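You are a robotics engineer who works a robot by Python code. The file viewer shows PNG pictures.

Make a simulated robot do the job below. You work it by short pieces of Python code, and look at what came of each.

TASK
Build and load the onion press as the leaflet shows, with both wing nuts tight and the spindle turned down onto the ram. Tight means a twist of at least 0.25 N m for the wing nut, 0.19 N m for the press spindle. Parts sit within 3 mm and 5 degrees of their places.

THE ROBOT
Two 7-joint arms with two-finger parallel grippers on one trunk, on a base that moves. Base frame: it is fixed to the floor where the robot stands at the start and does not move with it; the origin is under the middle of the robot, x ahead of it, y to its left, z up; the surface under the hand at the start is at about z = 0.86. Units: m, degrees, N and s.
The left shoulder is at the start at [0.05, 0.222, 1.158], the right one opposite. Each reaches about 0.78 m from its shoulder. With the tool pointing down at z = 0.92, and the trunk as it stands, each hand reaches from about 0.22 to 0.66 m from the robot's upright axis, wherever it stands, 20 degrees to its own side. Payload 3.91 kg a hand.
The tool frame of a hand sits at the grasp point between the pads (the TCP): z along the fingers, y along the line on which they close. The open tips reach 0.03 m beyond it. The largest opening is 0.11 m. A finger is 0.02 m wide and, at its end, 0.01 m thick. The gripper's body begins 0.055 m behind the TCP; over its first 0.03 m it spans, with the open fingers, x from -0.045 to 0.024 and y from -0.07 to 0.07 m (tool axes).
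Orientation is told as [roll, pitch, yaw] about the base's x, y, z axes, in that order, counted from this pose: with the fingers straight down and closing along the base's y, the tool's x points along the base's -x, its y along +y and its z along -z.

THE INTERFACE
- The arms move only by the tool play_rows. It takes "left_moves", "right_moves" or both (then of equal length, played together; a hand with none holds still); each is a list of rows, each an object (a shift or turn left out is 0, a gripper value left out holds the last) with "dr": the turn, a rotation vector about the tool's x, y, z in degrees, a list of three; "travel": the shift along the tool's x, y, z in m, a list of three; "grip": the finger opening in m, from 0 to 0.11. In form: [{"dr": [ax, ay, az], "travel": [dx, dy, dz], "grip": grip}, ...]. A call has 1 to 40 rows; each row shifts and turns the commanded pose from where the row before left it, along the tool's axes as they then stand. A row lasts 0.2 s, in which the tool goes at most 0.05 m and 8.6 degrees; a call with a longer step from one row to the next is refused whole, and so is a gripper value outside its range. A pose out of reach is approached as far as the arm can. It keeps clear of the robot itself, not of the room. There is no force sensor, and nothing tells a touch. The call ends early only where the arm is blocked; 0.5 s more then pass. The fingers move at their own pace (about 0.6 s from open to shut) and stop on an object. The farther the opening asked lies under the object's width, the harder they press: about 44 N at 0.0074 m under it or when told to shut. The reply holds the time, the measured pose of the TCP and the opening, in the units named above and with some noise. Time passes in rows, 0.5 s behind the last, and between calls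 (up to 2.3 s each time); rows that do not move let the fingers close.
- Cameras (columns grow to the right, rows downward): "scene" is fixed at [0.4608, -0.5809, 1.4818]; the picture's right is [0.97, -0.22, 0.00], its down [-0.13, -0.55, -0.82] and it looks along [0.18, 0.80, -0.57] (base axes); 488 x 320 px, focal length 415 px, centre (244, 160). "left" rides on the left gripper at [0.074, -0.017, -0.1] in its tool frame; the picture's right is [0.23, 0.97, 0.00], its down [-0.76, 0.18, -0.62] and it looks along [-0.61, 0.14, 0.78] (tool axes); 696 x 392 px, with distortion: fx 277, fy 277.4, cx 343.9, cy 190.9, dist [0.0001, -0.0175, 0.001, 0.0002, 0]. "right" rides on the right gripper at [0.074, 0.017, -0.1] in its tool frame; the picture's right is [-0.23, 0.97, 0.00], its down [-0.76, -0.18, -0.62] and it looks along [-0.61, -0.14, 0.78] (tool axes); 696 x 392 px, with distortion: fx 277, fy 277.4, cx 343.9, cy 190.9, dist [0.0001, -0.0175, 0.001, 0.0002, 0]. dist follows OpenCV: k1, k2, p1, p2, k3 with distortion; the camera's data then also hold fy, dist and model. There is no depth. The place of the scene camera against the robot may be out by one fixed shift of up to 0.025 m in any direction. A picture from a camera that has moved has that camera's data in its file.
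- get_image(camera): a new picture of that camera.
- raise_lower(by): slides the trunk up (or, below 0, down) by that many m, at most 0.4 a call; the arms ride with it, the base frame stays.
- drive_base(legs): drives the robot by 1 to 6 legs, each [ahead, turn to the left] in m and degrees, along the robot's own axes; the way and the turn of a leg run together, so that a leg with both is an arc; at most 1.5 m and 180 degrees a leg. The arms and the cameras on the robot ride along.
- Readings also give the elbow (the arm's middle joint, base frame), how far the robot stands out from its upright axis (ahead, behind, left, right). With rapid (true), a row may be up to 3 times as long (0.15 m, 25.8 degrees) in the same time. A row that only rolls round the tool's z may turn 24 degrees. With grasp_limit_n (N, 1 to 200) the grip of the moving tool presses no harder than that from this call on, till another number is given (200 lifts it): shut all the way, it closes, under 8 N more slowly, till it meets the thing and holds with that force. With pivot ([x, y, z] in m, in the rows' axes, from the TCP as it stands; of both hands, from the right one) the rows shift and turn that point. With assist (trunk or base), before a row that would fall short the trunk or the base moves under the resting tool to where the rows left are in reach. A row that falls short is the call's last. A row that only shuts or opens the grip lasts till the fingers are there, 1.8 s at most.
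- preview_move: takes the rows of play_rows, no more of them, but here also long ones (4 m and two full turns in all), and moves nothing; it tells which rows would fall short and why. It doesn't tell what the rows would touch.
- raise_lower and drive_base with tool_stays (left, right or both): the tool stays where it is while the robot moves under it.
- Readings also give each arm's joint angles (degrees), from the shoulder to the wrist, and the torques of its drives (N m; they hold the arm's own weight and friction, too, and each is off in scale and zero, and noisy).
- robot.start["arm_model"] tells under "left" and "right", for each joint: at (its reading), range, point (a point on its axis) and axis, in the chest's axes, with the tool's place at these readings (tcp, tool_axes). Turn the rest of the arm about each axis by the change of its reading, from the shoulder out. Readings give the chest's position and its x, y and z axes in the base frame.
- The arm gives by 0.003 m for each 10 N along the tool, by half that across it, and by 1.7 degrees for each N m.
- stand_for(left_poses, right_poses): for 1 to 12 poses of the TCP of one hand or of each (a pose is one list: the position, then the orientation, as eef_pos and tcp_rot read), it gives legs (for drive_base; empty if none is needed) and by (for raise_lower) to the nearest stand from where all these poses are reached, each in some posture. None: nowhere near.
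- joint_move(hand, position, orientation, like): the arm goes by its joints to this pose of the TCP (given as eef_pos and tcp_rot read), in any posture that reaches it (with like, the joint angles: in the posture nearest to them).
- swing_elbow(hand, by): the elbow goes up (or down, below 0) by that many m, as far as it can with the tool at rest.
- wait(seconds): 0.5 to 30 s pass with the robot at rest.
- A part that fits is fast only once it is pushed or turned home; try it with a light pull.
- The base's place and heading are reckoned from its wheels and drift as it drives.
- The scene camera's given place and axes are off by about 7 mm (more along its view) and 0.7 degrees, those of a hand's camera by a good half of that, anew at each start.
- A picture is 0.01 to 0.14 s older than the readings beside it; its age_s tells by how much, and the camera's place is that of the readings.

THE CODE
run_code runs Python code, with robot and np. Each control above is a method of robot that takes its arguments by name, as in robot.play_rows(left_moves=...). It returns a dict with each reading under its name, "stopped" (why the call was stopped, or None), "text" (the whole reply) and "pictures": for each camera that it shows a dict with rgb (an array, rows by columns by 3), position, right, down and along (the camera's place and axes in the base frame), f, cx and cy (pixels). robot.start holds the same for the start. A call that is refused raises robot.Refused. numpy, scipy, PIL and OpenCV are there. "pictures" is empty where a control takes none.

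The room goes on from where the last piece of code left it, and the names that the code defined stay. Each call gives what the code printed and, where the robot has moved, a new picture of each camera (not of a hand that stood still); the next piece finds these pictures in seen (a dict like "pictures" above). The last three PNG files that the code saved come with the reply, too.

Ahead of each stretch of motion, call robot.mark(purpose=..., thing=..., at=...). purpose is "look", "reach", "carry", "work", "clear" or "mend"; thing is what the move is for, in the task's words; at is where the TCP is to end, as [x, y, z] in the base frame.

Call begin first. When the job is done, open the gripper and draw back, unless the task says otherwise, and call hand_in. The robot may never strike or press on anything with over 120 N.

Request:
begin()

```text
The code runs in /workdir/runs/start0.
time_s: 0.0
left_eef_pos: [0.4279, 0.3573, 1.2124]
left_tcp_rot: [0.1, 0.0, 0.0]
left_opening: 0.11
left_joint angles: [-24.7, 133.7, 37.0, 81.5, 128.2, -98.8, 18.0]
left_joint torques: [8.68, 6.51, 4.61, -3.18, -0.11, -0.15, -0.18]
left_elbow: [0.1541, 0.4303, 1.3445]
right_eef_pos: [0.4021, -0.0465, 1.2163]
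right_tcp_rot: [-0.1, 0.0, 0.0]
right_opening: 0.1101
right_joint angles: [117.4, 18.0, -78.7, 83.4, -64.7, 111.1, -107.2]
right_joint torques: [10.2, 0.62, 5.06, -1.98, -0.15, 0.04, -0.02]
right_elbow: [0.3045, -0.2975, 1.2972]
trunk travel left (down, up): [-0.4, 0.082]
robot x, y, heading: [0.0039, -0.0012, 0.0]
stands out: [0.473, 0.293, 0.5, 0.361]
chest position: [-0.0008, -0.0, 1.158]
chest axes: [[1.0, 0.0, 0.0], [0.0, 1.0, 0.0], [0.0, 0.0, 1.0]]
at 0 s; pictures: scene, right, left
```

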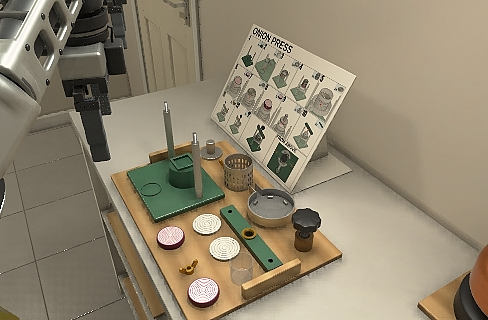

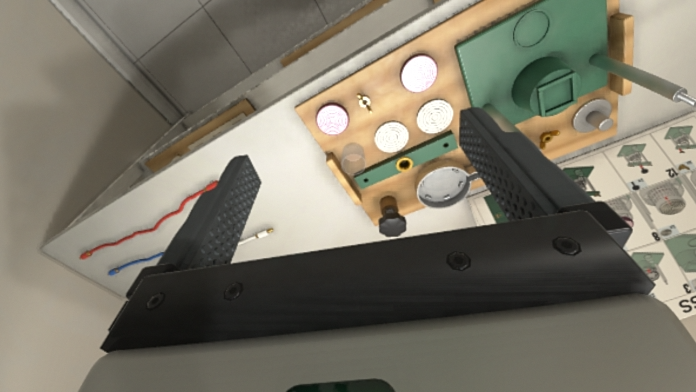

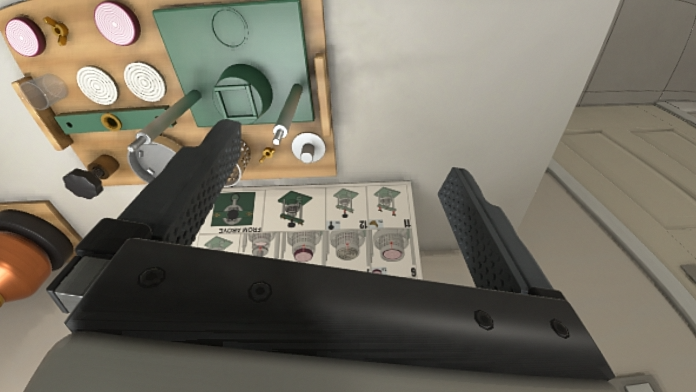

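```python
import cv2, os
from PIL import Image
print(os.getcwd())
P=robot.start['pictures']
for k,v in P.items():
    print(k,{a:(b if a!='rgb' else b.shape) for a,b in v.items()})
print(robot.start['arm_model'])
print({k:v for k,v in robot.start.items() if k not in('pictures','arm_model')})
def up(img,box,s,name,rot=0):
    x0,y0,x1,y1=box
    im=Image.fromarray(img[y0:y1,x0:x1]).resize(((x1-x0)*s,(y1-y0)*s),Image.LANCZOS)
    if rot: im=im.rotate(rot,expand=True)
    im.save(name)
up(P['scene']['rgb'],(200,15,365,200),6,'a.png')
up(P['scene']['rgb'],(100,90,350,320),5,'b.png')
```

```text
/workdir/runs/start0
scene {'position': array([ 0.4608, -0.5809,  1.4818]), 'right': array([ 0.9748, -0.2232,  0.    ]), 'down': array([-0.1262, -0.5512, -0.8248]), 'along': array([ 0.1841,  0.804 , -0.5654]), 'f': 414.7, 'cx': 244.0, 'cy': 160.0, 'age_s': 0.093, 'rgb': (320, 488, 3)}
right {'position': array([ 0.326 , -0.0298,  1.3166]), 'right': array([0.2292, 0.9733, 0.0014]), 'down': array([ 0.7608, -0.1801,  0.6234]), 'along': array([ 0.6071, -0.1419, -0.7818]), 'f': 277.0, 'cx': 343.9, 'cy': 190.9, 'fy': 277.4, 'dist': array([ 0.0001, -0.0175,  0.001 ,  0.0002,  0.    ]), 'model': 'radial', 'age_s': 0.04, 'rgb': (392, 696, 3)}
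left {'position': array([0.3546, 0.3392, 1.3126]), 'right': array([-2.283e-01,  9.736e-01,  7.000e-04]), 'down': array([0.7613, 0.1781, 0.6234]), 'along': array([ 0.6068,  0.1429, -0.7819]), 'f': 277.0, 'cx': 343.9, 'cy': 190.9, 'fy': 277.4, 'dist': array([ 0.0001, -0.0175,  0.001 ,  0.0002,  0.    ]), 'model': 'radial', 'age_s': 0.053, 'rgb': (392, 696, 3)}
{'left': {'at': [-24.66, 133.68, 36.98, 81.51, 128.23, -98.84, 17.95], 'range': [[-66.0, 170.0], [-23.0, 147.0], [-147.0, 147.0], [2.0, 144.0], [-164.0, 164.0], [-115.0, 115.0], [-172.0, 172.0]], 'point': [[0.05, 0.1578, 0.0], [0.05, 0.2222, 0.0], [0.0757, 0.2868, 0.056], [0.1539, 0.4292, 0.188], [0.2436, 0.4167, 0.2145], [0.4277, 0.3571, 0.2446], [0.4277, 0.3571, 0.1896]], 'axis': [[0.0, -1.0, 0.0], [0.9088, 0.0, -0.4172], [-0.2881, -0.7232, -0.6276], [0.3057, 0.5517, -0.776], [-0.9401, 0.3041, -0.1541], [-0.3078, -0.9515, -0.0003], [-0.0005, -0.0001, 1.0]], 'slides': [False, False, False, False, False, False, False], 'tcp': [0.4278, 0.3571, 0.0546], 'tool_axes': [[-1.0, -0.0005, -0.0005], [-0.0005, 1.0, 0.0001], [0.0005, 0.0001, -1.0]]}, 'right': {'at': [117.42, 18.02, -78.73, 83.4, -64.67, 111.13, -107.16], 'range': [[-66.0, 170.0], [-23.0, 147.0], [-147.0, 147.0], [2.0, 144.0], [-164.0, 164.0], [-115.0, 115.0], [-172.0, 172.0]], 'point': [[0.05, -0.1578, 0.0], [0.05, -0.2222, 0.0], [0.1254, -0.2499, 0.0391], [0.3048, -0.2956, 0.1366], [0.3465, -0.2218, 0.1779], [0.4004, -0.0474, 0.2486], [0.4004, -0.0473, 0.1936]], 'axis': [[0.0, -1.0, 0.0], [0.4604, 0.0, -0.8877], [0.8441, -0.3093, 0.4379], [-0.5052, -0.1858, 0.8427], [0.2751, 0.8909, 0.3614], [-0.9555, 0.2951, -0.0001], [0.0004, 0.0008, -1.0]], 'slides': [False, False, False, False, False, False, False], 'tcp': [0.4005, -0.0472, 0.0586], 'tool_axes': [[-1.0, 0.0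, -0.0004], [0.0, 1.0, 0.0008], [0.0004, 0.0008, -1.0]]}}
{'stopped': None, 'text': 'time_s: 0.0\nleft_eef_pos: [0.4279, 0.3573, 1.2124]\nleft_tcp_rot: [0.1, 0.0, 0.0]\nleft_opening: 0.11\nleft_joint angles: [-24.7, 133.7, 37.0, 81.5, 128.2, -98.8, 18.0]\nleft_joint torques: [8.68, 6.51, 4.61, -3.18, -0.11, -0.15, -0.18]\nleft_elbow: [0.1541, 0.4303, 1.3445]\nright_eef_pos: [0.4021, -0.0465, 1.2163]\nright_tcp_rot: [-0.1, 0.0, 0.0]\nright_opening: 0.1101\nright_joint angles: [117.4, 18.0, -78.7, 83.4, -64.7, 111.1, -107.2]\nright_joint torques: [10.2, 0.62, 5.06, -1.98, -0.15, 0.04, -0.02]\nright_elbow: [0.3045, -0.2975, 1.2972]\ntrunk travel left (down, up): [-0.4, 0.082]\nrobot x, y, heading: [0.0039, -0.0012, 0.0]\nstands out: [0.473, 0.293, 0.5, 0.361]\nchest position: [-0.0008, -0.0, 1.158]\nchest axes: [[1.0, 0.0, 0.0], [0.0, 1.0, 0.0], [0.0, 0.0, 1.0]]', 'time_s': 0.0, 'left_eef_pos': [0.4279, 0.3573, 1.2124], 'left_tcp_rot': [0.1, 0.0, 0.0], 'left_opening': 0.11, 'left_joint angles': [-24.7, 133.7, 37.0, 81.5, 128.2, -98.8, 18.0], 'left_joint torques': [8.68, 6.51, 4.61, -3.18, -0.11, -0.15, -0.18], 'left_elbow': [0.1541, 0.4303, 1.3445], 'right_eef_pos': [0.4021, -0.0465, 1.2163], 'right_tcp_rot': [-0.1, 0.0, 0.0], 'right_opening': 0.1101, 'right_joint angles': [117.4, 18.0, -78.7, 83.4, -64.7, 111.1, -107.2], 'right_joint torques': [10.2, 0.62, 5.06, -1.98, -0.15, 0.04, -0.02], 'right_elbow': [0.3045, -0.2975, 1.2972], 'trunk travel left (down, up)': [-0.4, 0.082], 'robot x, y, heading': [0.0039, -0.0012, 0.0], 'stands out': [0.473, 0.293, 0.5, 0.361], 'chest position': [-0.0008, -0.0, 1.158], 'chest axes': [[1.0, 0.0, 0.0], [0.0, 1.0, 0.0], [0.0, 0.0, 1.0]]}
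at 0 s; pictures: a.png, b.png
```

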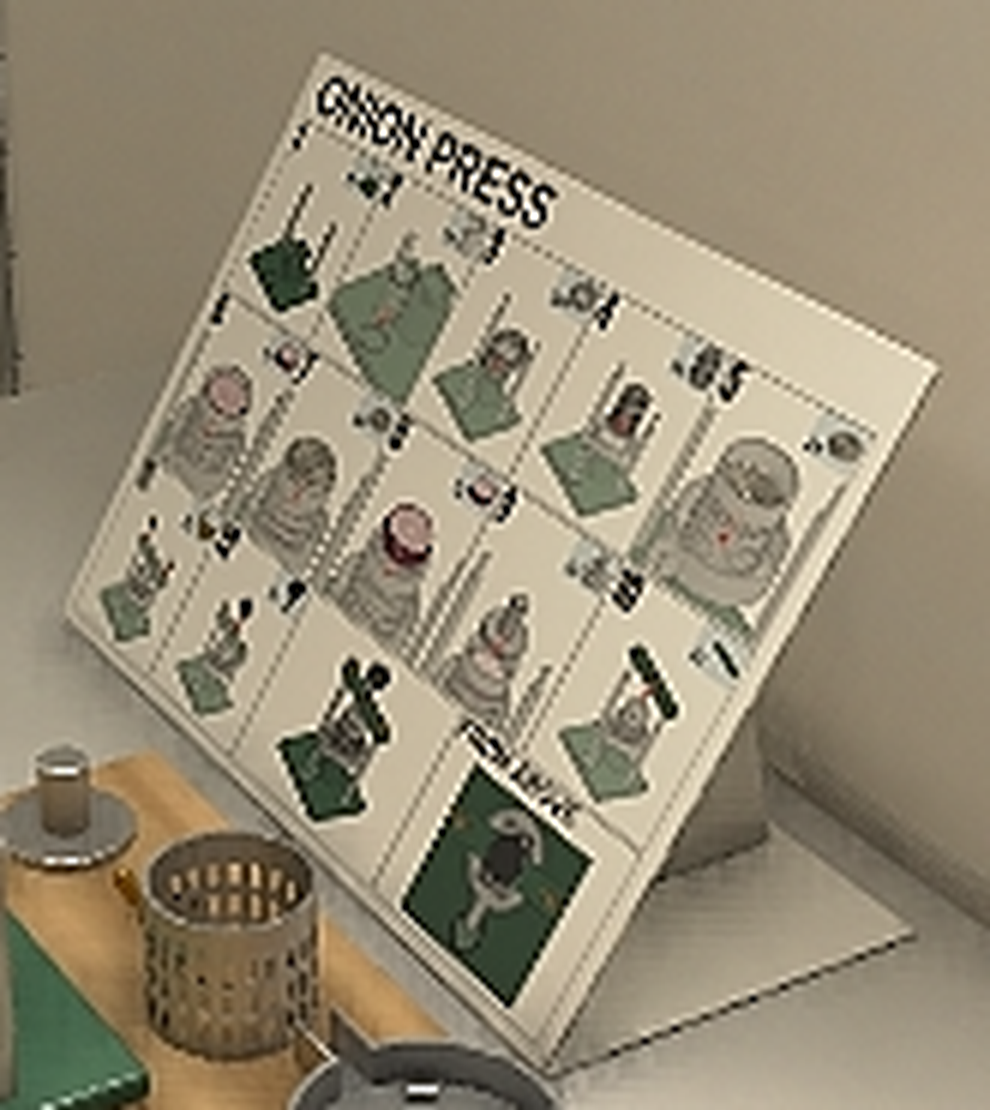

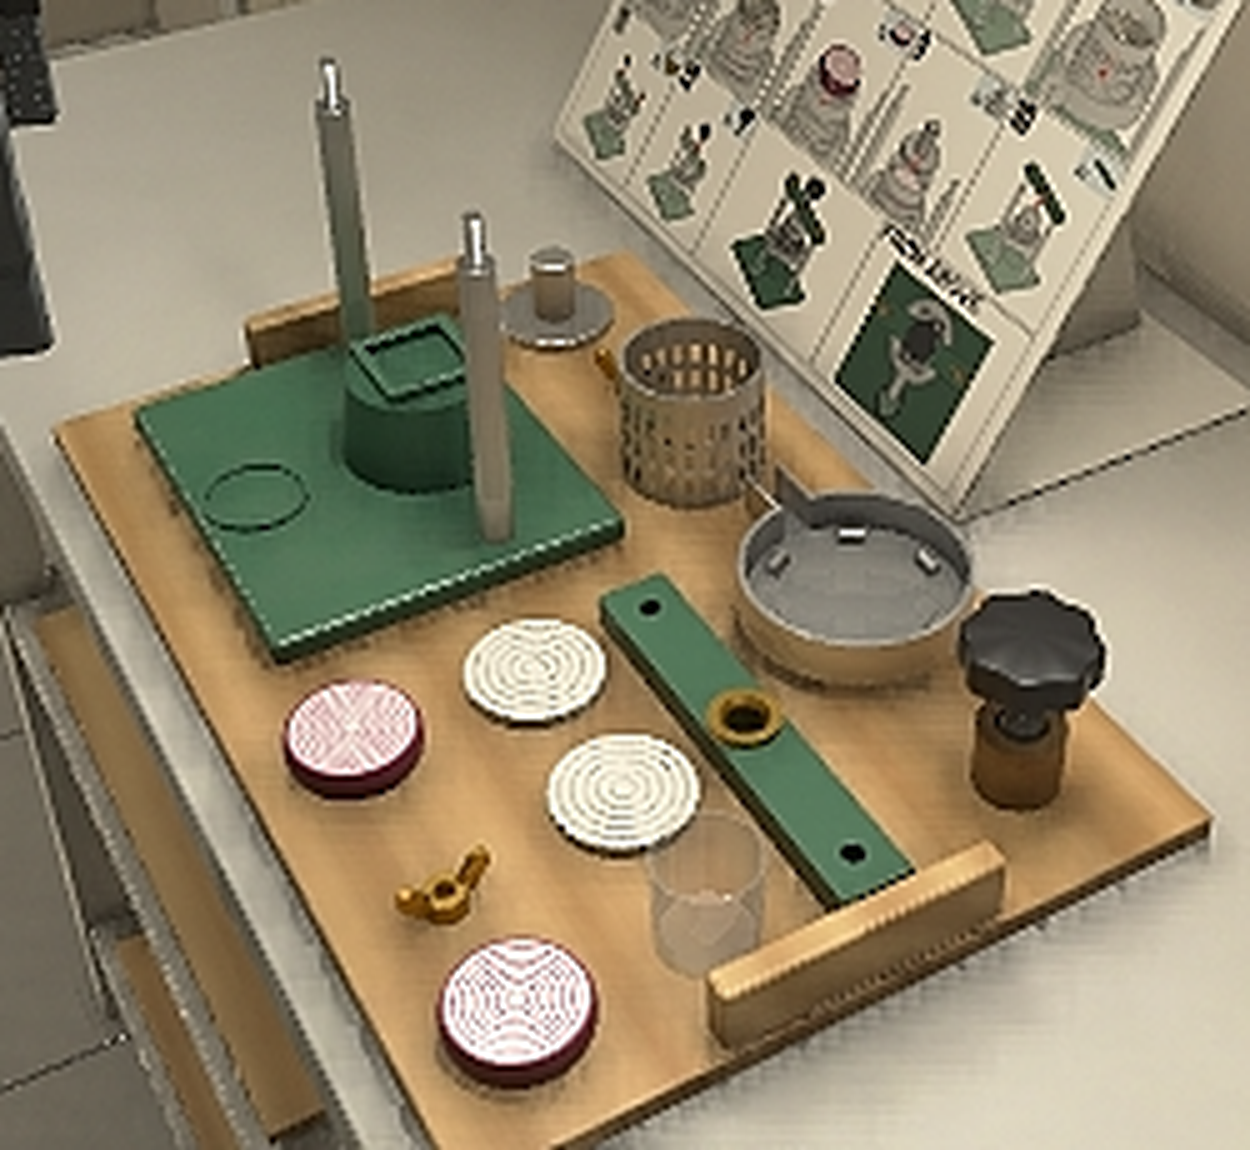

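```python
up(P['left']['rgb'],(190,170,430,290),6,'a.png',180)
up(P['left']['rgb'],(0,0,350,210),4,'b.png',180)
up(P['right']['rgb'],(290,0,696,250),4,'c.png',180)
```

```text
at 0 s; pictures: a.png, b.png, c.png
```

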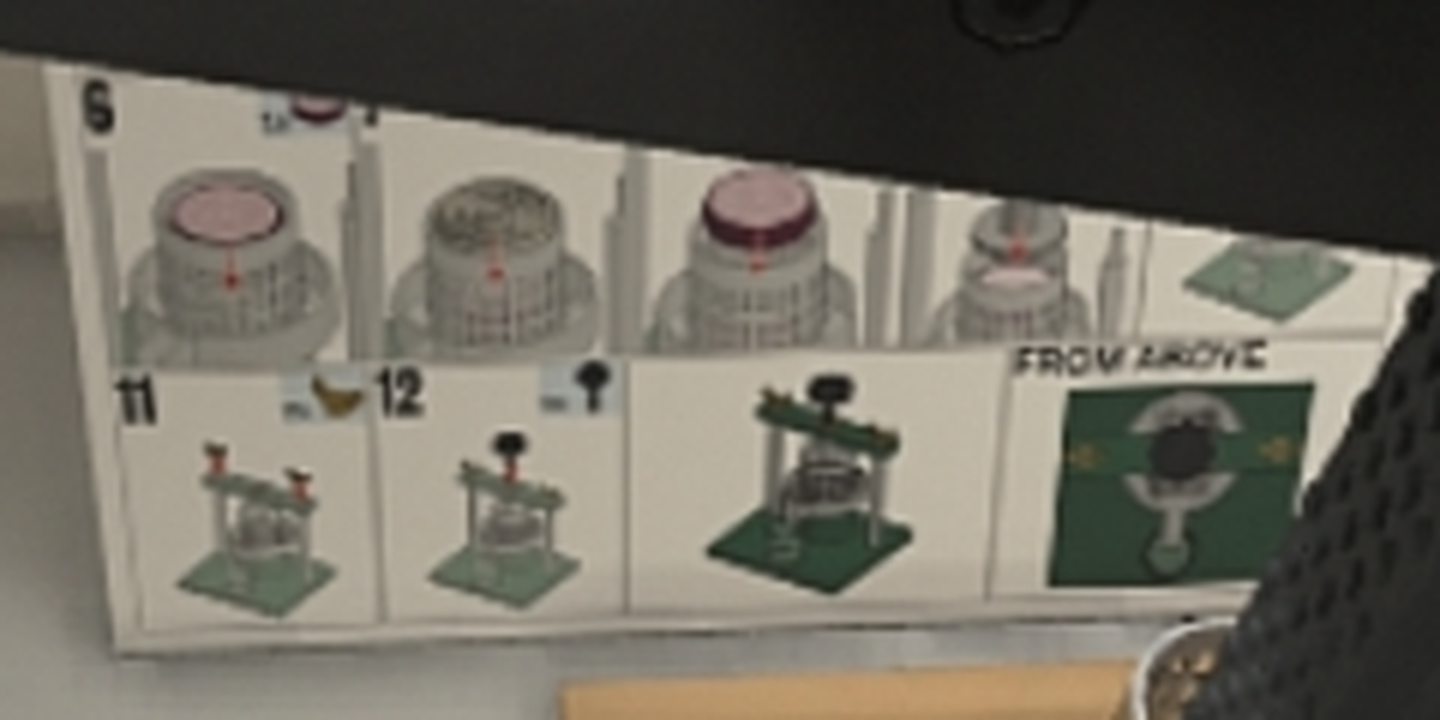

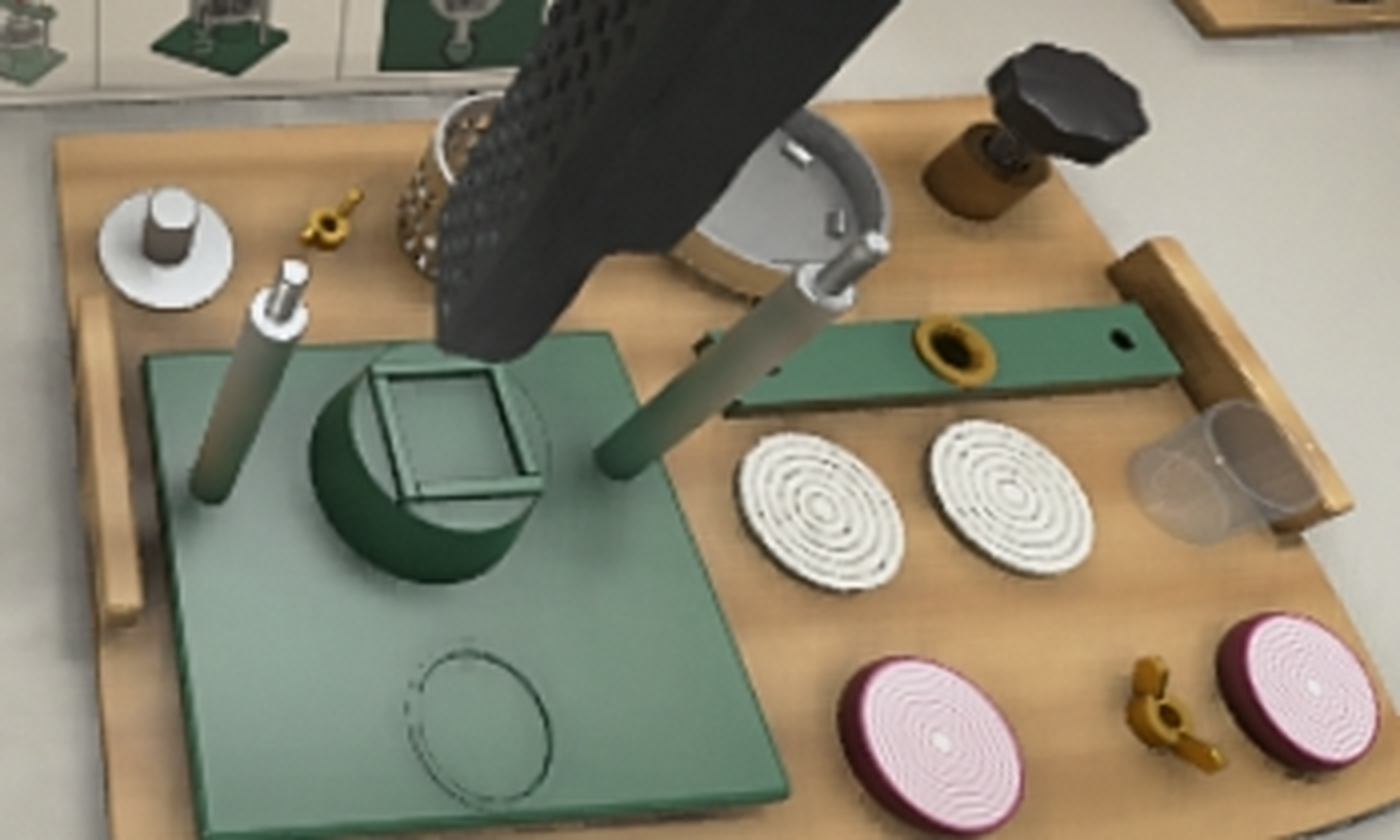

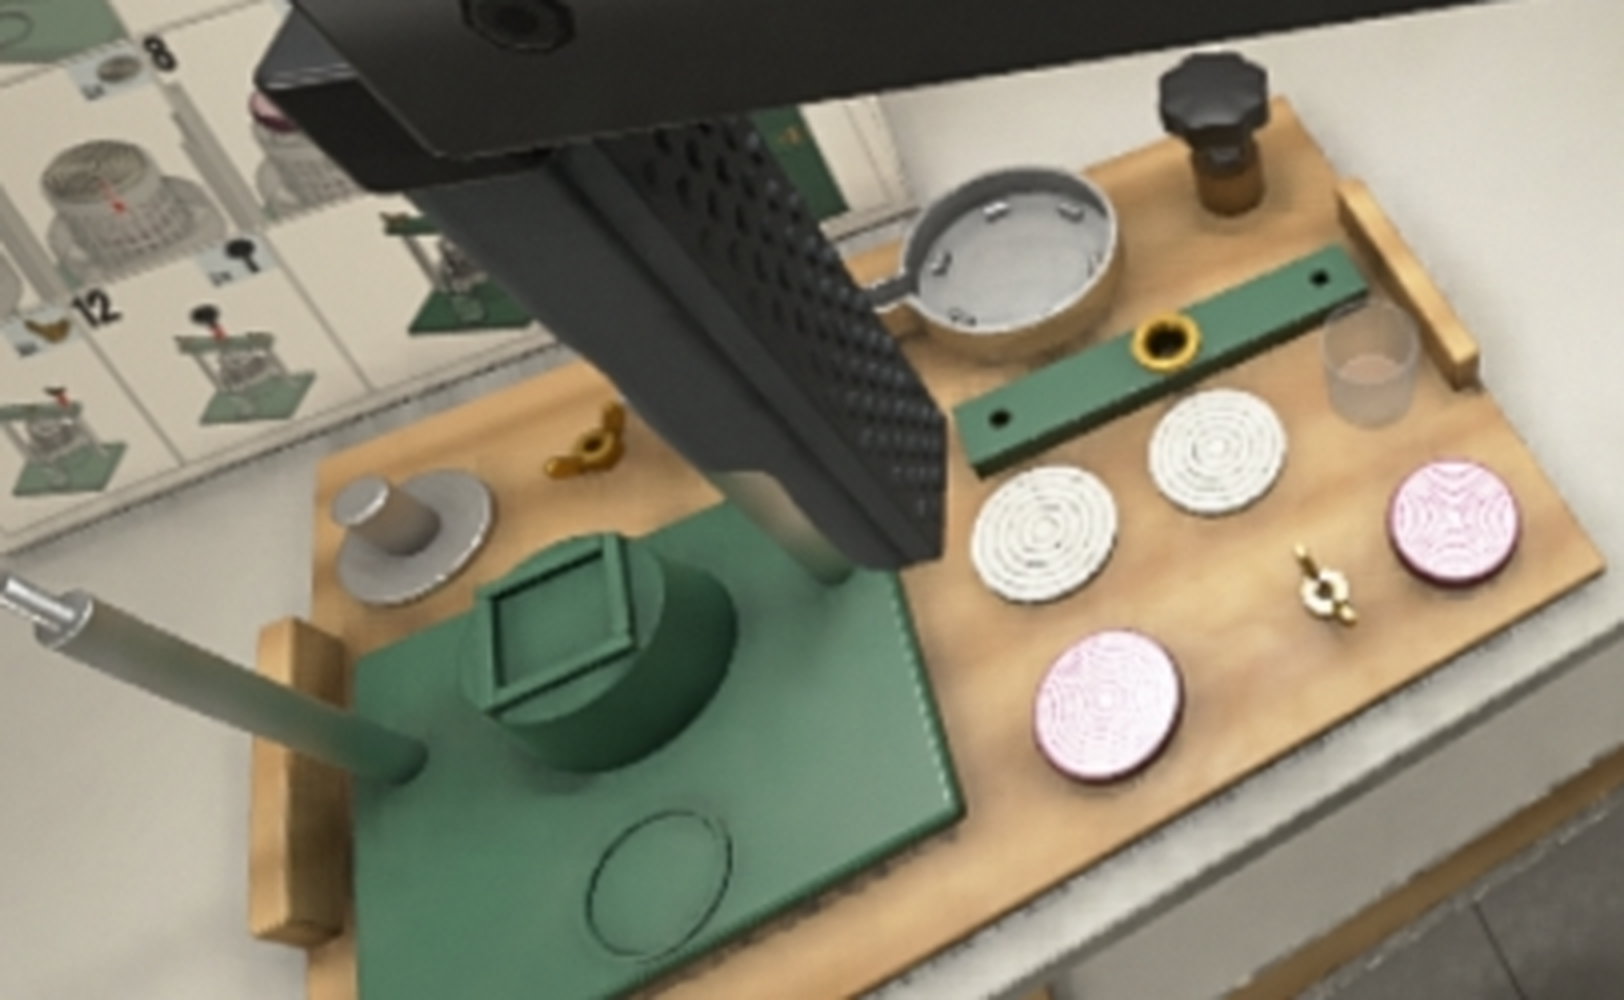

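```python
import time
def grab(cam,n=1):
    ims=[];
    for i in range(n):
        r=robot.get_image(camera=cam); p=r['pictures'][cam]; ims.append(p['rgb'].astype(np.float32))
    p=dict(p); p['rgb']=np.clip(np.mean(ims,0)+.5,0,255).astype(np.uint8); p['r']=r
    return p
S0=grab('scene',10); L0=grab('left',6); R0=grab('right',6)
print(S0['r']['text'])
src=np.float32([[200+322/6,15+52/6],[200+940/6,15+366/6],[200+548/6,15+1078/6],[200+65/6,15+612/6]])-0.5
dst=np.float32([[0,0],[1400,0],[1400,1000],[0,1000]])
H=cv2.getPerspectiveTransform(src,dst)
Image.fromarray(cv2.warpPerspective(S0['rgb'],H,(1400,1000),flags=cv2.INTER_LANCZOS4)).save('a.png')
```

```text
taken
at 0 s; pictures: a.png
```

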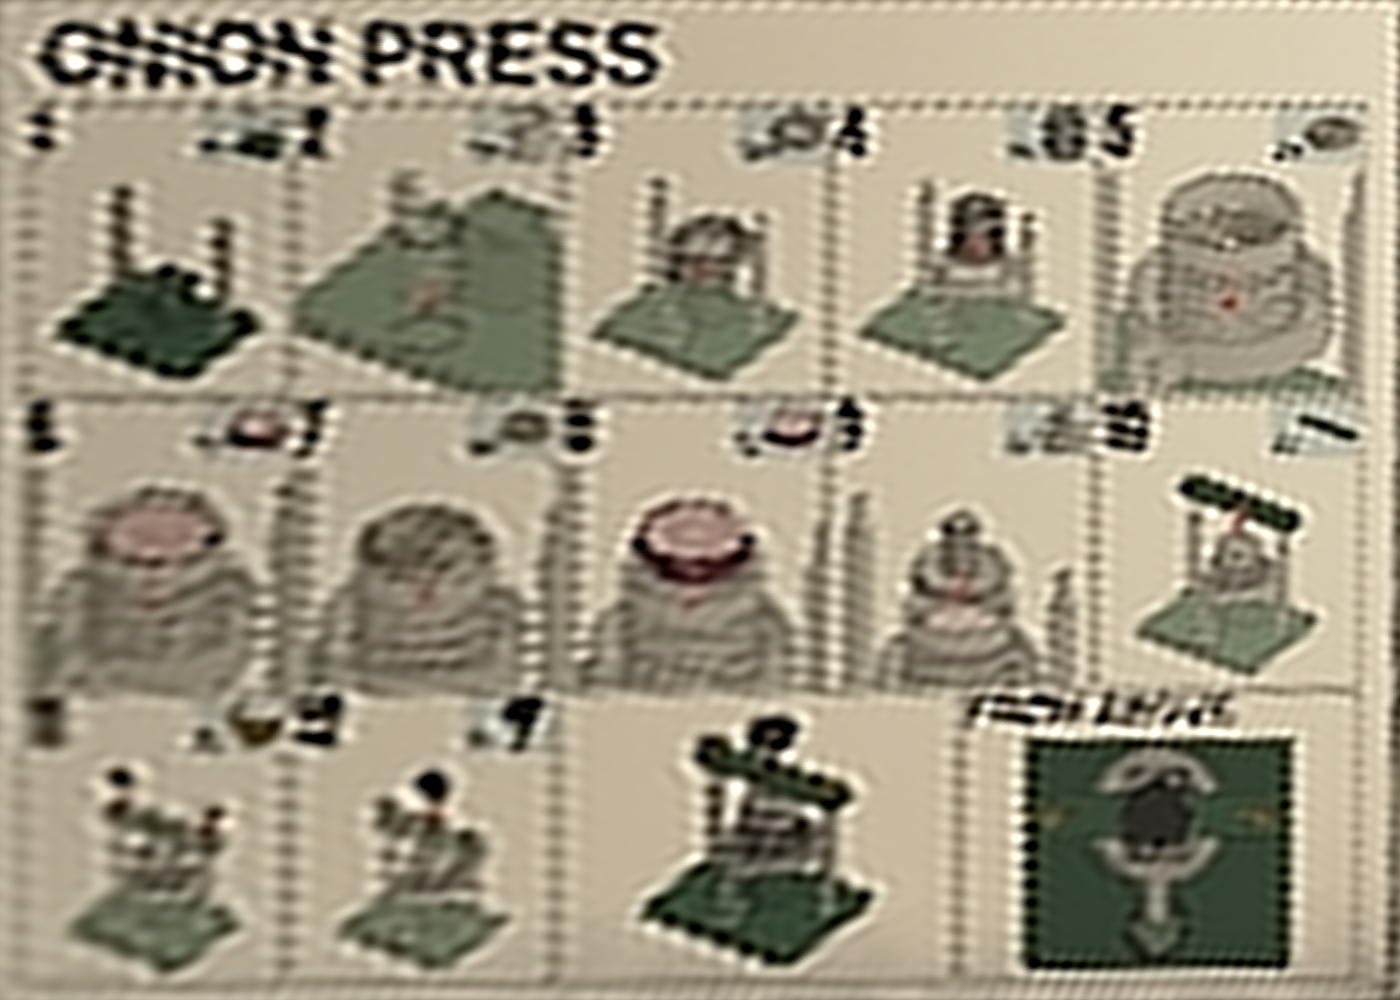

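```python
from scipy.spatial.transform import Rotation as Ro
from scipy.optimize import least_squares
np.set_printoptions(precision=4,suppress=True,linewidth=160)
def camR(c): return np.array([c['right'],c['down'],c['along']])
def proj(c,X):
    X=np.asarray(X,float); d=(X-c['position'])@camR(c).T
    x=d[...,0]/d[...,2]; y=d[...,1]/d[...,2]
    if 'dist' in c:
        k1,k2,p1,p2,k3=c['dist']; r2=x*x+y*y; k=1+k1*r2+k2*r2*r2+k3*r2**3
        x,y=x*k+2*p1*x*y+p2*(r2+2*x*x), y*k+p1*(r2+2*y*y)+2*p2*x*y
    return np.stack([c['f']*x+c['cx'],c.get('fy',c['f'])*y+c['cy']],-1)
def ray(c,uv):
    uv=np.asarray(uv,float); x0=(uv[...,0]-c['cx'])/c['f']; y0=(uv[...,1]-c['cy'])/c.get('fy',c['f']); x,y=x0,y0
    if 'dist' in c:
        k1,k2,p1,p2,k3=c['dist']
        for i in range(30):
            r2=x*x+y*y; k=1+k1*r2+k2*r2*r2+k3*r2**3
            x,y=(x0-2*p1*x*y-p2*(r2+2*x*x))/k,(y0-p1*(r2+2*y*y)-2*p2*x*y)/k
    d=np.stack([x,y,np.ones_like(x)],-1)@camR(c)
    return d/np.linalg.norm(d,axis=-1,keepdims=True)
def onz(c,uv,z):
    d=ray(c,uv); t=(z-c['position'][2])/d[...,2]; return c['position']+d*t[...,None]
def tri(obs):
    A=np.zeros((3,3));b=np.zeros(3)
    for c,uv in obs:
        d=ray(c,uv);M=np.eye(3)-np.outer(d,d);A+=M;b+=M@c['position']
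    return np.linalg.solve(A,b)
s_=lambda X,Y:(100+X/5-.5,90+Y/5-.5)
l_=lambda X,Y:(350-X/4-.5,210-Y/4-.5)
r_=lambda X,Y:(696-X/4-.5,250-Y/4-.5)
O={'postL':dict(s=s_(327,63),l=l_(294,270)),
'postR':dict(s=s_(473,217),l=l_(876,241)),
'ring':dict(s=s_(256,497),l=l_(480,727),r=r_(659,885)),
'onA':dict(s=s_(354,728),l=l_(941,742),r=r_(1106,700)),
'onB':dict(s=s_(517,1001),l=l_(1314,687),r=r_(1455,518)),
'matA':dict(s=s_(535,667),l=l_(822,508),r=r_(1044,529)),
'matB':dict(s=s_(623,789),l=l_(1012,492),r=r_(1217,448)),
'holeA':dict(s=s_(650,607),r=r_(1000,417)),
'holeB':dict(s=s_(852,853),l=l_(1122,339),r=r_(1319,277)),
'barC':dict(s=s_(744,714),l=l_(955,349),r=r_(1166,340)),
'ram':dict(s=s_(552,258),l=l_(174,207),r=r_(361,500)),
'knob':dict(s=s_(1032,635),l=l_(1070,95),r=r_(1213,90)),
'nutA':dict(s=s_(443,888),l=l_(1170,717),r=r_(1324,592)),
'nutB':dict(l=l_(328,226),r=r_(594,443)),
'bNR':dict(s=s_(277,645),l=l_(788,790),r=r_(962,800)),
'bFR':dict(s=s_(624,522),l=l_(610,332)),
'bFL':dict(l=l_(145,355),r=r_(357,660)),
'tFL':dict(s=s_(628,253),l=l_(54,137),r=r_(318,458)),
'tFR':dict(s=s_(1212,820),r=r_(1283,97)),
}
C0=dict(s=S0,l=L0,r=R0)
for k,o in O.items():
    X=tri([(C0[c],uv) for c,uv in o.items()])
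    print(k,X,[ (c,np.round(proj(C0[c],X)-uv,1)) for c,uv in o.items()])
```

```text
postL [0.488  0.301  1.0601] [('s', array([ 4.9, -3.8])), ('l', array([ -0.8, -14.7]))]
postR [0.5348 0.1538 1.056 ] [('s', array([ 4.8, -3.9])), ('l', array([ -1.6, -12.3]))]
ring [0.4353 0.202  0.8899] [('s', array([ 7., -3.])), ('l', array([ -1.9, -10. ])), ('r', array([-0.5, -4.6]))]
onA [0.4653 0.0488 0.8849] [('s', array([ 6.8, -4.1])), ('l', array([-1.6, -8.6])), ('r', array([-2.6, -3. ]))]
onB [ 0.5084 -0.0975  0.8821] [('s', array([ 6.5, -4.6])), ('l', array([-0.3, -7.3])), ('r', array([-2.7, -1.3]))]
matA [0.5416 0.0718 0.8815] [('s', array([ 5.9, -3.9])), ('l', array([-1.8, -7.3])), ('r', array([-1.1, -2.5]))]
matB [ 0.5643 -0.0031  0.8797] [('s', array([ 5.8, -4.2])), ('l', array([-1.3, -7.1])), ('r', array([-1.4, -1.7]))]
holeA [0.5863 0.0823 0.8954] [('s', array([ 2.5, -3.1])), ('r', array([-2.8, -4.1]))]
holeB [ 0.6397 -0.0622  0.8877] [('s', array([ 5. , -4.3])), ('l', array([-0.9, -5.8])), ('r', array([-1.1, -1.3]))]
barC [0.6162 0.0131 0.8932] [('s', array([ 5.1, -3.9])), ('l', array([-1.5, -6.1])), ('r', array([-0.6, -1.7]))]
ram [0.5921 0.3283 0.9218] [('s', array([ 5.1, -2.7])), ('l', array([-2.3, -6.9])), ('r', array([ 3.9, -3.5]))]
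knob [ 0.7172 -0.0258  0.9471] [('s', array([ 3.8, -3. ])), ('l', array([-1.6, -4.7])), ('r', array([ 0.7, -1. ]))]
nutA [ 0.4899 -0.0385  0.8803] [('s', array([ 6.7, -4.5])), ('l', array([-0.9, -7.9])), ('r', array([-2.7, -2. ]))]
nutB [0.6329 0.2651 0.8829] [('l', array([ 0.2, -0.9])), ('r', array([0.1, 1. ]))]
bNR [0.4397 0.102  0.8868] [('s', array([ 7.7, -3.5])), ('l', array([-2.8, -9.3])), ('r', array([-1.3, -5.1]))]
bFR [0.5921 0.1489 0.889 ] [('s', array([ 4.4, -3.2])), ('l', array([-0.9, -7.8]))]
bFL [0.5504 0.3348 0.8879] [('l', array([ 0.4, -1.6])), ('r', array([-0. ,  1.7]))]
tFL [0.6423 0.3875 0.8839] [('s', array([ 4.7, -3. ])), ('l', array([-2.2, -5.6])), ('r', array([ 3.4, -4. ]))]
tFR [ 0.7793 -0.0667  0.871 ] [('s', array([ 1.4, -2.1])), ('r', array([-1.2, -1.8]))]
at 0 s; pictures: none, as the robot has not moved
```

```python
def grab(cam,n=1):
    ps=[robot.get_image(camera=cam)['pictures'][cam] for i in range(n)]
    p=dict(ps[-1]); p['rgb']=np.clip(np.mean([q['rgb'].astype(np.float32) for q in ps],0)+.5,0,255).astype(np.uint8)
    p['position']=np.mean([q['position'] for q in ps],0)
    M=np.mean([camR(q) for q in ps],0); U,_,Vt=np.linalg.svd(M); M=U@Vt
    p['right'],p['down'],p['along']=M; p['cam']=cam
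    p['sd']=np.std([q['position'] for q in ps],0)
    return p
S0=grab('scene',4); L0=grab('left',8); R0=grab('right',8)
print(L0['position'],L0['sd'],R0['position'],R0['sd'])
r=robot.get_image(camera='left'); print(r.keys())
def corr(c,e):
    M=camR(c); q=dict(c); q['position']=c['position']+e[:3]@M
    M2=Ro.from_rotvec(e[3:6]).as_matrix().T@M
    q['right'],q['down'],q['along']=M2
    return q
ERR={k:np.zeros(6) for k in('scene','left','right')}
PRI={'scene':np.r_[[.013]*3,[np.radians(.5)]*3],'left':np.r_[.002,.002,.003,[np.radians(.3)]*3],'right':np.r_[.002,.002,.003,[np.radians(.3)]*3]}
OBS=[]  # (name,pic,uv,sigma)
C0=dict(s=S0,l=L0,r=R0)
for k,o in O.items():
    for c,uv in o.items(): OBS.append((k,C0[c],np.array(uv),0.7))
def BA(OBS,extra=None,verbose=True):
    names=sorted({o[0] for o in OBS}); ix={n:i for i,n in enumerate(names)}
    cams=['scene','left','right']
    X0=np.array([tri([(corr(o[1],ERR[o[1]['cam']]),o[2]) for o in OBS if o[0]==n]) for n in names])
    def un(p): return {c:p[6*i:6*i+6] for i,c in enumerate(cams)},p[18:].reshape(-1,3)
    def f(p):
        E,X=un(p); cache={}; res=[]
        for n,c,uv,s in OBS:
            if id(c) not in cache: cache[id(c)]=corr(c,E[c['cam']])
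            res.append((proj(cache[id(c)],X[ix[n]])-uv)/s)
        res+= [E[c]/PRI[c] for c in cams]
        if extra: res.append(np.array(extra({n:X[ix[n]] for n in names},E)))
        return np.concatenate(res)
    p0=np.r_[np.concatenate([ERR[c] for c in cams]),X0.ravel()]
    s=least_squares(f,p0,loss='soft_l1',f_scale=2,x_scale=0.001)
    E,X=un(s.x); cov=np.linalg.inv(s.jac.T@s.jac); sd=np.sqrt(np.diag(cov))
    if verbose:
        for i,c in enumerate(cams): print(c,E[c][:3]*1000,np.degrees(E[c][3:]),'sd',sd[6*i:6*i+3]*1000,np.degrees(sd[6*i+3:6*i+6]))
        for n in names: print(n,X[ix[n]],'sd',np.round(sd[18+3*ix[n]:21+3*ix[n]]*1000,1),[o[1]['cam'][0]+str(np.round(proj(corr(o[1],E[o[1]['cam']]),X[ix[n]])-o[2],1)) for o in OBS if o[0]==n])
    return E,{n:X[ix[n]] for n in names}
def ex0(X,E):
    z=lambda a,b,s=.0003:(X[a][2]-X[b][2])/s
    return [z('postL','postR'),z('onA','onB'),z('matA','matB'),z('holeA','holeB'),z('nutA','nutB'),z('bNR','bFR'),z('bNR','bFL'),z('tFL','tFR'),z('ring','bNR',.001)]
E,PT=BA(OBS,ex0); ERR=E
```

```text
[0.3546 0.3392 1.3126] [0. 0. 0.] [ 0.326  -0.0298  1.3166] [0. 0. 0.]
dict_keys(['stopped', 'text', 'taken', 'pictures'])
scene [ 7.4923 -7.6006 15.833 ] [-0.2594  1.0579  0.7627] sd [6.1012 5.3054 7.2881] [0.2879 0.3434 0.2779]
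left [ 0.7581 -1.8098  0.254 ] [-0.0211  0.0869  0.1057] sd [2.0099 2.0265 2.3731] [0.2343 0.2414 0.1998]
right [-0.4893  1.8801 -0.2708] [-0.236  -0.0635 -0.1805] sd [1.9388 2.0315 2.3612] [0.2505 0.2199 0.2017]
bFL [0.5523 0.3362 0.884 ] sd [3.6 2.9 5. ] ['l[ 0.1 -0.3]', 'r[-0.   0.3]']
bFR [0.6065 0.1489 0.884 ] sd [3.9 2.3 5. ] ['s[-0.1 -0.1]', 'l[-0.  0.]']
bNR [0.4496 0.1038 0.884 ] sd [2.8 2.  5. ] ['s[0.4 0.3]', 'l[-0.7  0.6]', 'r[ 0.6 -0.8]']
barC [0.6268 0.0125 0.8893] sd [4.  2.5 5.2] ['s[-0.  0.]', 'l[-0.   0.1]', 'r[-0.  -0.1]']
holeA [0.6055 0.0884 0.8852] sd [4.  2.4 5.3] ['s[0.1 0. ]', 'r[ 0.  -0.1]']
holeB [ 0.6491 -0.0632  0.8852] sd [4.3 3.  5.3] ['s[ 0.2 -0.3]', 'l[-0.  -0.1]', 'r[-0.2 -0.2]']
knob [ 0.7286 -0.0278  0.9432] sd [4.9 2.9 4.8] ['s[-0.1  0.5]', 'l[-0.2  0.4]', 'r[ 0.5 -0.2]']
matA [0.552  0.0725 0.8771] sd [3.4 2.2 5.2] ['s[-0.1  0.1]', 'l[0.2 0. ]', 'r[-0.2  0.1]']
matB [ 0.5738 -0.003   0.8771] sd [3.6 2.6 5.2] ['s[-0.  -0.3]', 'l[ 0.  -0.3]', 'r[-0.1  0.3]']
nutA [ 0.4982 -0.0374  0.8794] sd [3.1 2.7 5.2] ['s[-0.2 -0.1]', 'l[ 0.2 -0.1]', 'r[-0.2  0.3]']
nutB [0.6355 0.2657 0.8794] sd [4.3 2.6 5.2] ['l[-0.1  0.4]', 'r[-0.  -0.4]']
onA [0.4744 0.0502 0.8824] sd [2.9 2.2 5.2] ['s[-0.4  0. ]', 'l[0.4 0.1]', 'r[-0.4  0.1]']
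onB [ 0.5162 -0.0964  0.8824] sd [3.3 3.1 5.2] ['s[-0.2 -0.2]', 'l[-0.  -0.2]', 'r[-0.1  0.5]']
postL [0.5068 0.3031 1.0513] sd [3.  2.2 3.7] ['s[ 0.3 -0.3]', 'l[-0.  -0.2]']
postR [0.5505 0.1509 1.0514] sd [3.2 2.1 3.7] ['s[ 0.3 -0.2]', 'l[ 0.  -0.2]']
ram [0.6091 0.3348 0.9095] sd [4.  3.  5.2] ['s[0.1 0.4]', 'l[-0.1 -0.3]', 'r[0.3 0.4]']
ring [0.4457 0.205  0.8844] sd [2.7 2.1 5. ] ['s[-0.4  0.6]', 'l[ 0.3 -0.1]', 'r[-0.   0.4]']
tFL [0.6625 0.3975 0.8683] sd [4.7 3.7 5.7] ['s[ 0.5 -0.2]', 'l[0.  0.1]', 'r[-0.1 -0.5]']
tFR [ 0.7947 -0.0676  0.8683] sd [5.9 3.4 5.7] ['s[-0.1 -0.2]', 'r[-0.2  0.1]']
at 0 s; pictures: none, as the robot has not moved
```

```python
def K(c): return corr(c,ERR[c['cam']])
def crop(c,box,s,name=None,rot=False,grid=20,marks=(),lines=(),gamma=1.0):
    x0,y0,x1,y1=box
    img=c['rgb'] if isinstance(c,dict) else c
    if gamma!=1: img=(255*(img/255.)**gamma).astype(np.uint8)
    sg=-1 if rot else 1
    W,Hh=int((x1-x0)*s),int((y1-y0)*s)
    if rot: M=np.float32([[-s,0,x1*s],[0,-s,y1*s]])
    else: M=np.float32([[s,0,-x0*s],[0,s,-y0*s]])
    im=cv2.warpAffine(img,M,(W,Hh),flags=cv2.INTER_CUBIC)
    T=lambda p:(np.asarray(p,float)@M[:,:2].T+M[:,2])
    if grid:
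        for x in range(-(-x0//grid)*grid,x1+1,grid):
            X=int(round(T([x,0])[0])); cv2.line(im,(X,0),(X,8),(255,0,0),1); cv2.putText(im,str(x),(X-12,22),0,.4,(255,0,0),1,cv2.LINE_AA)
        for y in range(-(-y0//grid)*grid,y1+1,grid):
            Y=int(round(T([0,y])[1])); cv2.line(im,(0,Y),(8,Y),(255,0,0),1); cv2.putText(im,str(y),(10,Y+4),0,.4,(255,0,0),1,cv2.LINE_AA)
    for m in marks:
        X,Y=np.round(T(m)).astype(int); cv2.drawMarker(im,(int(X),int(Y)),(0,0,255),0,9,1)
    for ln in lines:
        q=T(ln)
        for p in q:
            if np.all(np.abs(p)<1e4): cv2.circle(im,(int(round(p[0]*16)),int(round(p[1]*16))),16,(255,0,255),-1,cv2.LINE_AA,4)
    if name: Image.fromarray(im).save(name)
    return im
crop(S0,(0,100,260,320),5,'a.png',gamma=.7)
crop(R0,(0,0,450,280),3,'b.png',gamma=.7)
print(robot.stand_for(left_poses=[[.528,.227,1.05,0,0,16],[.68,.09,.92,0,0,16],[.609,.335,.92,0,0,16]],right_poses=[[.729,-.028,.96,0,0,16],[.528,.227,1.1,0,0,16]]))
print(robot.stand_for(left_poses=[[.528,.227,1.05,0,0,16],[.68,.09,.92,0,0,16],[.609,.335,.92,0,0,16],[.729,-.028,.96,0,0,16]]))
```

```text
{'stopped': None, 'text': 'legs: None\nby: None', 'legs': None, 'by': None, 'pictures': {}}
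{'stopped': None, 'text': 'legs: [[0.0, -45.0], [0.2121, 0.0], [0.0, 30.0]]\nby: 0.0', 'legs': [[0.0, -45.0], [0.2121, 0.0], [0.0, 30.0]], 'by': 0.0, 'pictures': {}}
at 0 s; pictures: scene, a.png, b.png
```

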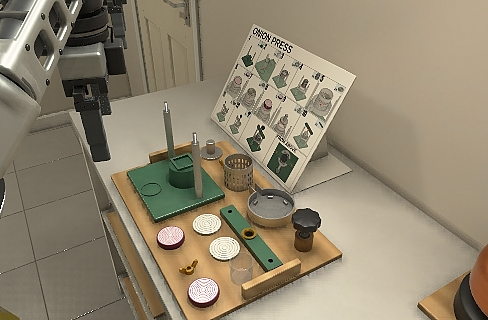

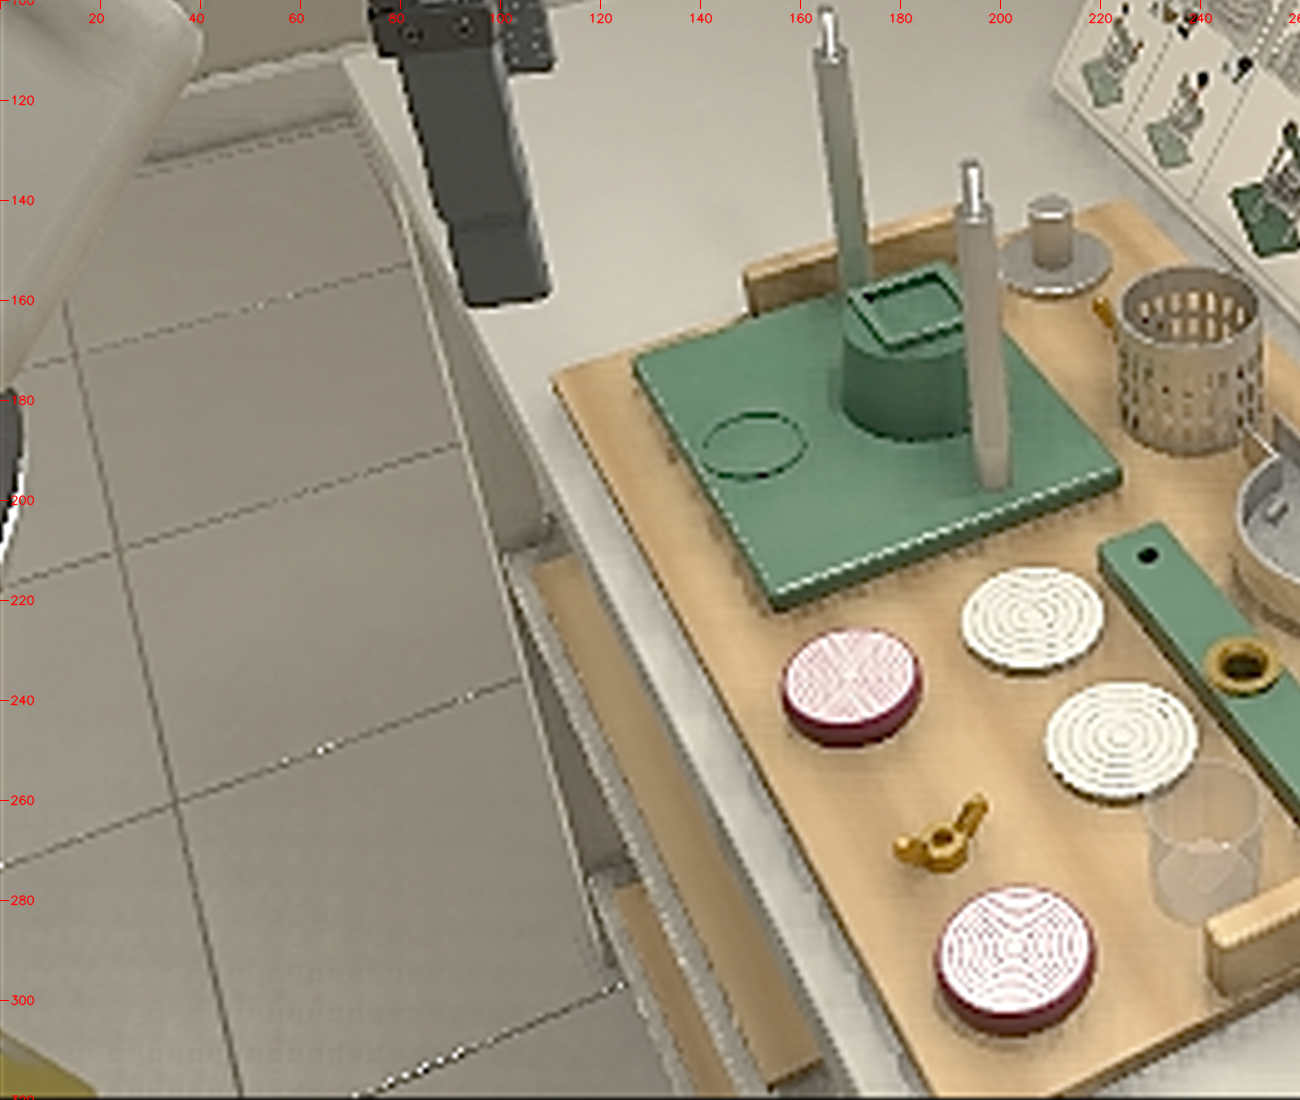

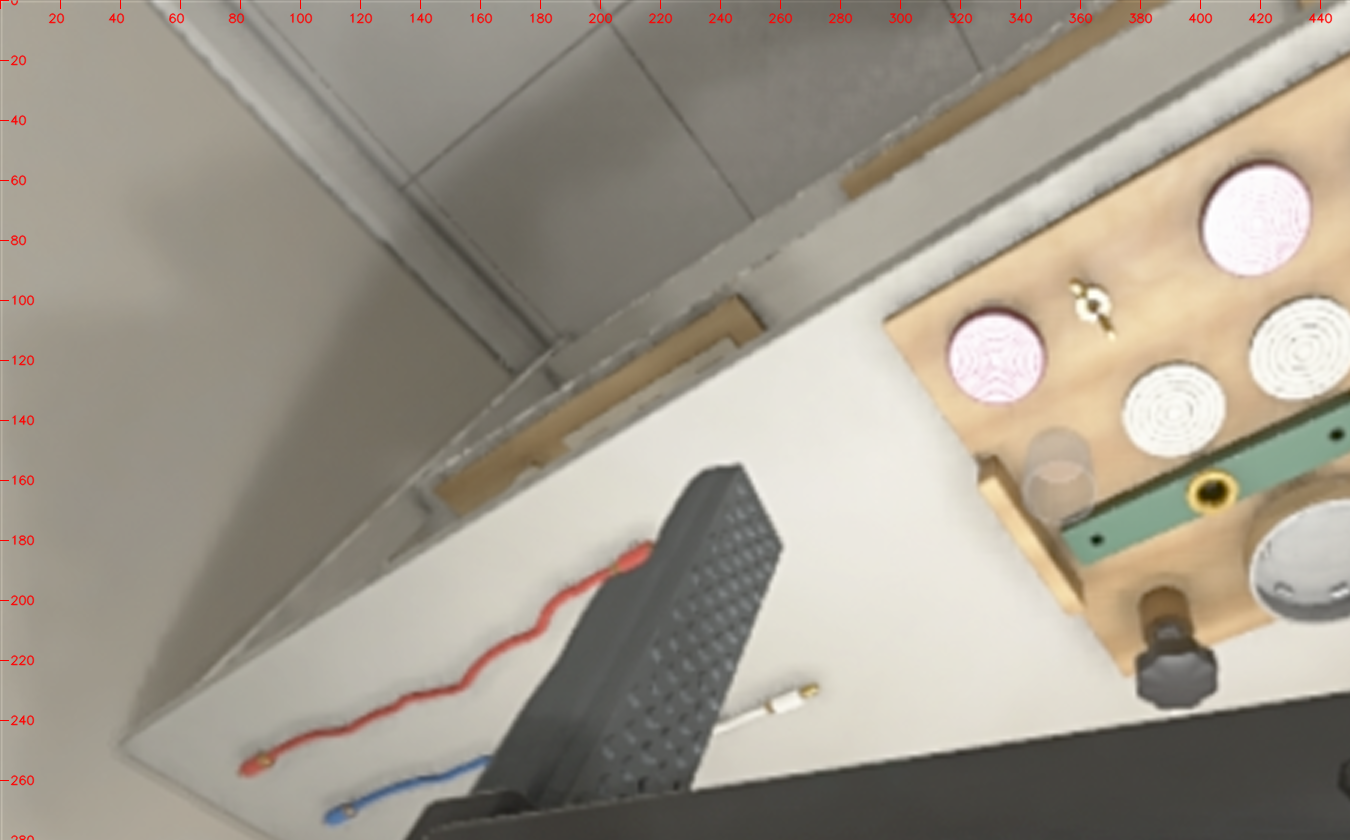

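```python
th=np.radians(16.0); U=np.array([np.cos(th),np.sin(th),0]); V=np.array([-np.sin(th),np.cos(th),0]); Z=np.array([0,0,1.])
uvz=lambda X:np.stack([X@U,X@V,X@Z],-1)
for uv in [(69,112),(110,196),(172,319)]: print('edge s',uvz(onz(K(S0),uv,.86)))
for uv in [(42,248),(250,113),(440,3)]: print('edge r',uvz(onz(K(R0),uv,.86)))
for uv in [(72,124),(92,188),(124,297)]: print('floor s',uvz(onz(K(S0),uv,.0)))
for uv in [(190,112),(252,73),(328,24)]: print('floor r',uvz(onz(K(R0),uv,.0)))
for z in (0,.2,.4,.8,1.0): print('yellow',z,onz(K(S0),(19,319),z),onz(K(S0),(0,306),z))
for n,X in PT.items(): print(n,uvz(X))
print('knobs of drawers',uvz(tri([(K(S0),(154,318)),(K(R0),(281,60))])))
```

```text
edge s [0.4047 0.6067 0.86  ]
edge s [0.4034 0.1292 0.86  ]
edge s [ 0.4052 -0.2471  0.86  ]
edge r [ 0.4075 -1.0897  0.86  ]
edge r [ 0.397  -0.3575  0.86  ]
edge r [ 0.4016 -0.0219  0.86  ]
floor s [0.535  2.1861 0.    ]
floor s [0.4807 1.3677 0.    ]
floor s [0.4184 0.547  0.    ]
floor r [ 0.4168 -1.0623  0.    ]
floor r [ 0.4249 -0.668   0.    ]
floor r [ 0.4281 -0.265   0.    ]
yellow 0 [-0.1608  0.6368  0.    ] [-0.2488  0.7221  0.    ]
yellow 0.2 [-0.0752  0.4742  0.2   ] [-0.1513  0.548   0.2   ]
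yellow 0.4 [0.0104 0.3116 0.4   ] [-0.0538  0.3738  0.4   ]
yellow 0.8 [ 0.1815 -0.0136  0.8   ] [0.1411 0.0256 0.8   ]
yellow 1.0 [ 0.267  -0.1762  1.    ] [ 0.2385 -0.1485  1.    ]
bFL [0.6236 0.1709 0.884 ]
bFR [ 0.6241 -0.0241  0.884 ]
bNR [ 0.4608 -0.0241  0.884 ]
barC [ 0.606  -0.1607  0.8893]
holeA [ 0.6064 -0.0819  0.8852]
holeB [ 0.6065 -0.2397  0.8852]
knob [ 0.6927 -0.2276  0.9432]
matA [ 0.5506 -0.0824  0.8771]
matB [ 0.5508 -0.1611  0.8771]
nutA [ 0.4686 -0.1733  0.8794]
nutB [0.6841 0.0802 0.8794]
onA [ 0.4698 -0.0825  0.8824]
onB [ 0.4696 -0.2349  0.8824]
postL [0.5707 0.1516 1.0513]
postR [ 0.5708 -0.0067  1.0514]
ram [0.6778 0.154  0.9095]
ring [0.485  0.0742 0.8844]
tFL [0.7465 0.1995 0.8683]
tFR [ 0.7453 -0.284   0.8683]
knobs of drawers [ 0.3637 -0.2506  0.8879]
at 0 s; pictures: none, as the robot has not moved
```

```python
AM=robot.start['arm_model']
def fk(hand,q,full=False):
    m=AM[hand]; T=np.eye(4); pts=[];axs=[]
    for i in range(7):
        a=np.array(m['axis'][i]); a/=np.linalg.norm(a); p=np.array(m['point'][i])
        pts.append(T[:3,:3]@p+T[:3,3]); axs.append(T[:3,:3]@a)
        R=Ro.from_rotvec(a*np.radians(q[i]-m['at'][i])).as_matrix(); D=np.eye(4); D[:3,:3]=R; D[:3,3]=p-R@p; T=T@D
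    p=T[:3,:3]@np.array(m['tcp'])+T[:3,3]; R=T[:3,:3]@np.array(m['tool_axes']).T
    return (p,R,np.array(pts),np.array(axs)) if full else (p,R)
R_DOWN=np.diag([-1.,1,-1])
def rpy2R(r): return Ro.from_euler('xyz',r,degrees=True).as_matrix()@R_DOWN
def R2rpy(R): return Ro.from_matrix(R@R_DOWN.T).as_euler('xyz',degrees=True)
for h in('left','right'):
    p,R,pts,axs=fk(h,AM[h]['at'],True); print(h,np.linalg.norm(pts[3]-pts[1]),np.linalg.norm(pts[5]-pts[3]),np.linalg.norm(p-pts[5]))
    for e in (2,15,30,45,60):
        q=list(AM[h]['at']); q[3]=e; p,R,pts,axs=fk(h,q,True); print(' elbow',e,np.linalg.norm(pts[5]-pts[1]))
W=lambda u,v,z:u*U+v*V+z*Z
print('pan',uvz(onz(K(S0),s_(857,565),.898)),uvz(onz(K(R0),r_(1010,250),.898)))
print('basket',uvz(onz(K(S0),s_(692,358),.925)))
print('cup',uvz(tri([(K(S0),s_(708,935)),(K(R0),r_(1370,390)),(K(L0),l_(1180,490))])),uvz(tri([(K(S0),s_(707,860)),(K(R0),r_(1371,338)),(K(L0),l_(1262,458))])))
for yaw in(-30,-45,-60,-75,-90):
    n=int(np.ceil(abs(yaw)/15))
    print(yaw,robot.preview_move(left_moves=[{'dr':[0,0,-yaw/n]}]*n)['text'])
```

```text
left 0.2983089170641736 0.2887358827717817 0.19000002631578766
 elbow 2 0.5862925130988629
 elbow 15 0.5858875577264844
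 elbow 30 0.5760683148462972
 elbow 45 0.5563952243305574
 elbow 60 0.5272052144354129
right 0.2982786616571826 0.2885941787354693 0.1900001315789018
 elbow 2 0.5861156524069501
 elbow 15 0.5857222865357481
 elbow 30 0.5759191050410767
 elbow 45 0.5562646958333545
 elbow 60 0.5270956747329432
pan [ 0.6891 -0.1156  0.898 ] [ 0.6849 -0.1134  0.898 ]
basket [0.6856 0.0214 0.925 ]
cup [ 0.5465 -0.2359  0.8719] [ 0.5459 -0.2366  0.9124]
-30 every row is in reach
-45 every row is in reach
-60 every row is in reach
-75 every row is in reach
-90 every row is in reach
at 0 s; pictures: scene
```

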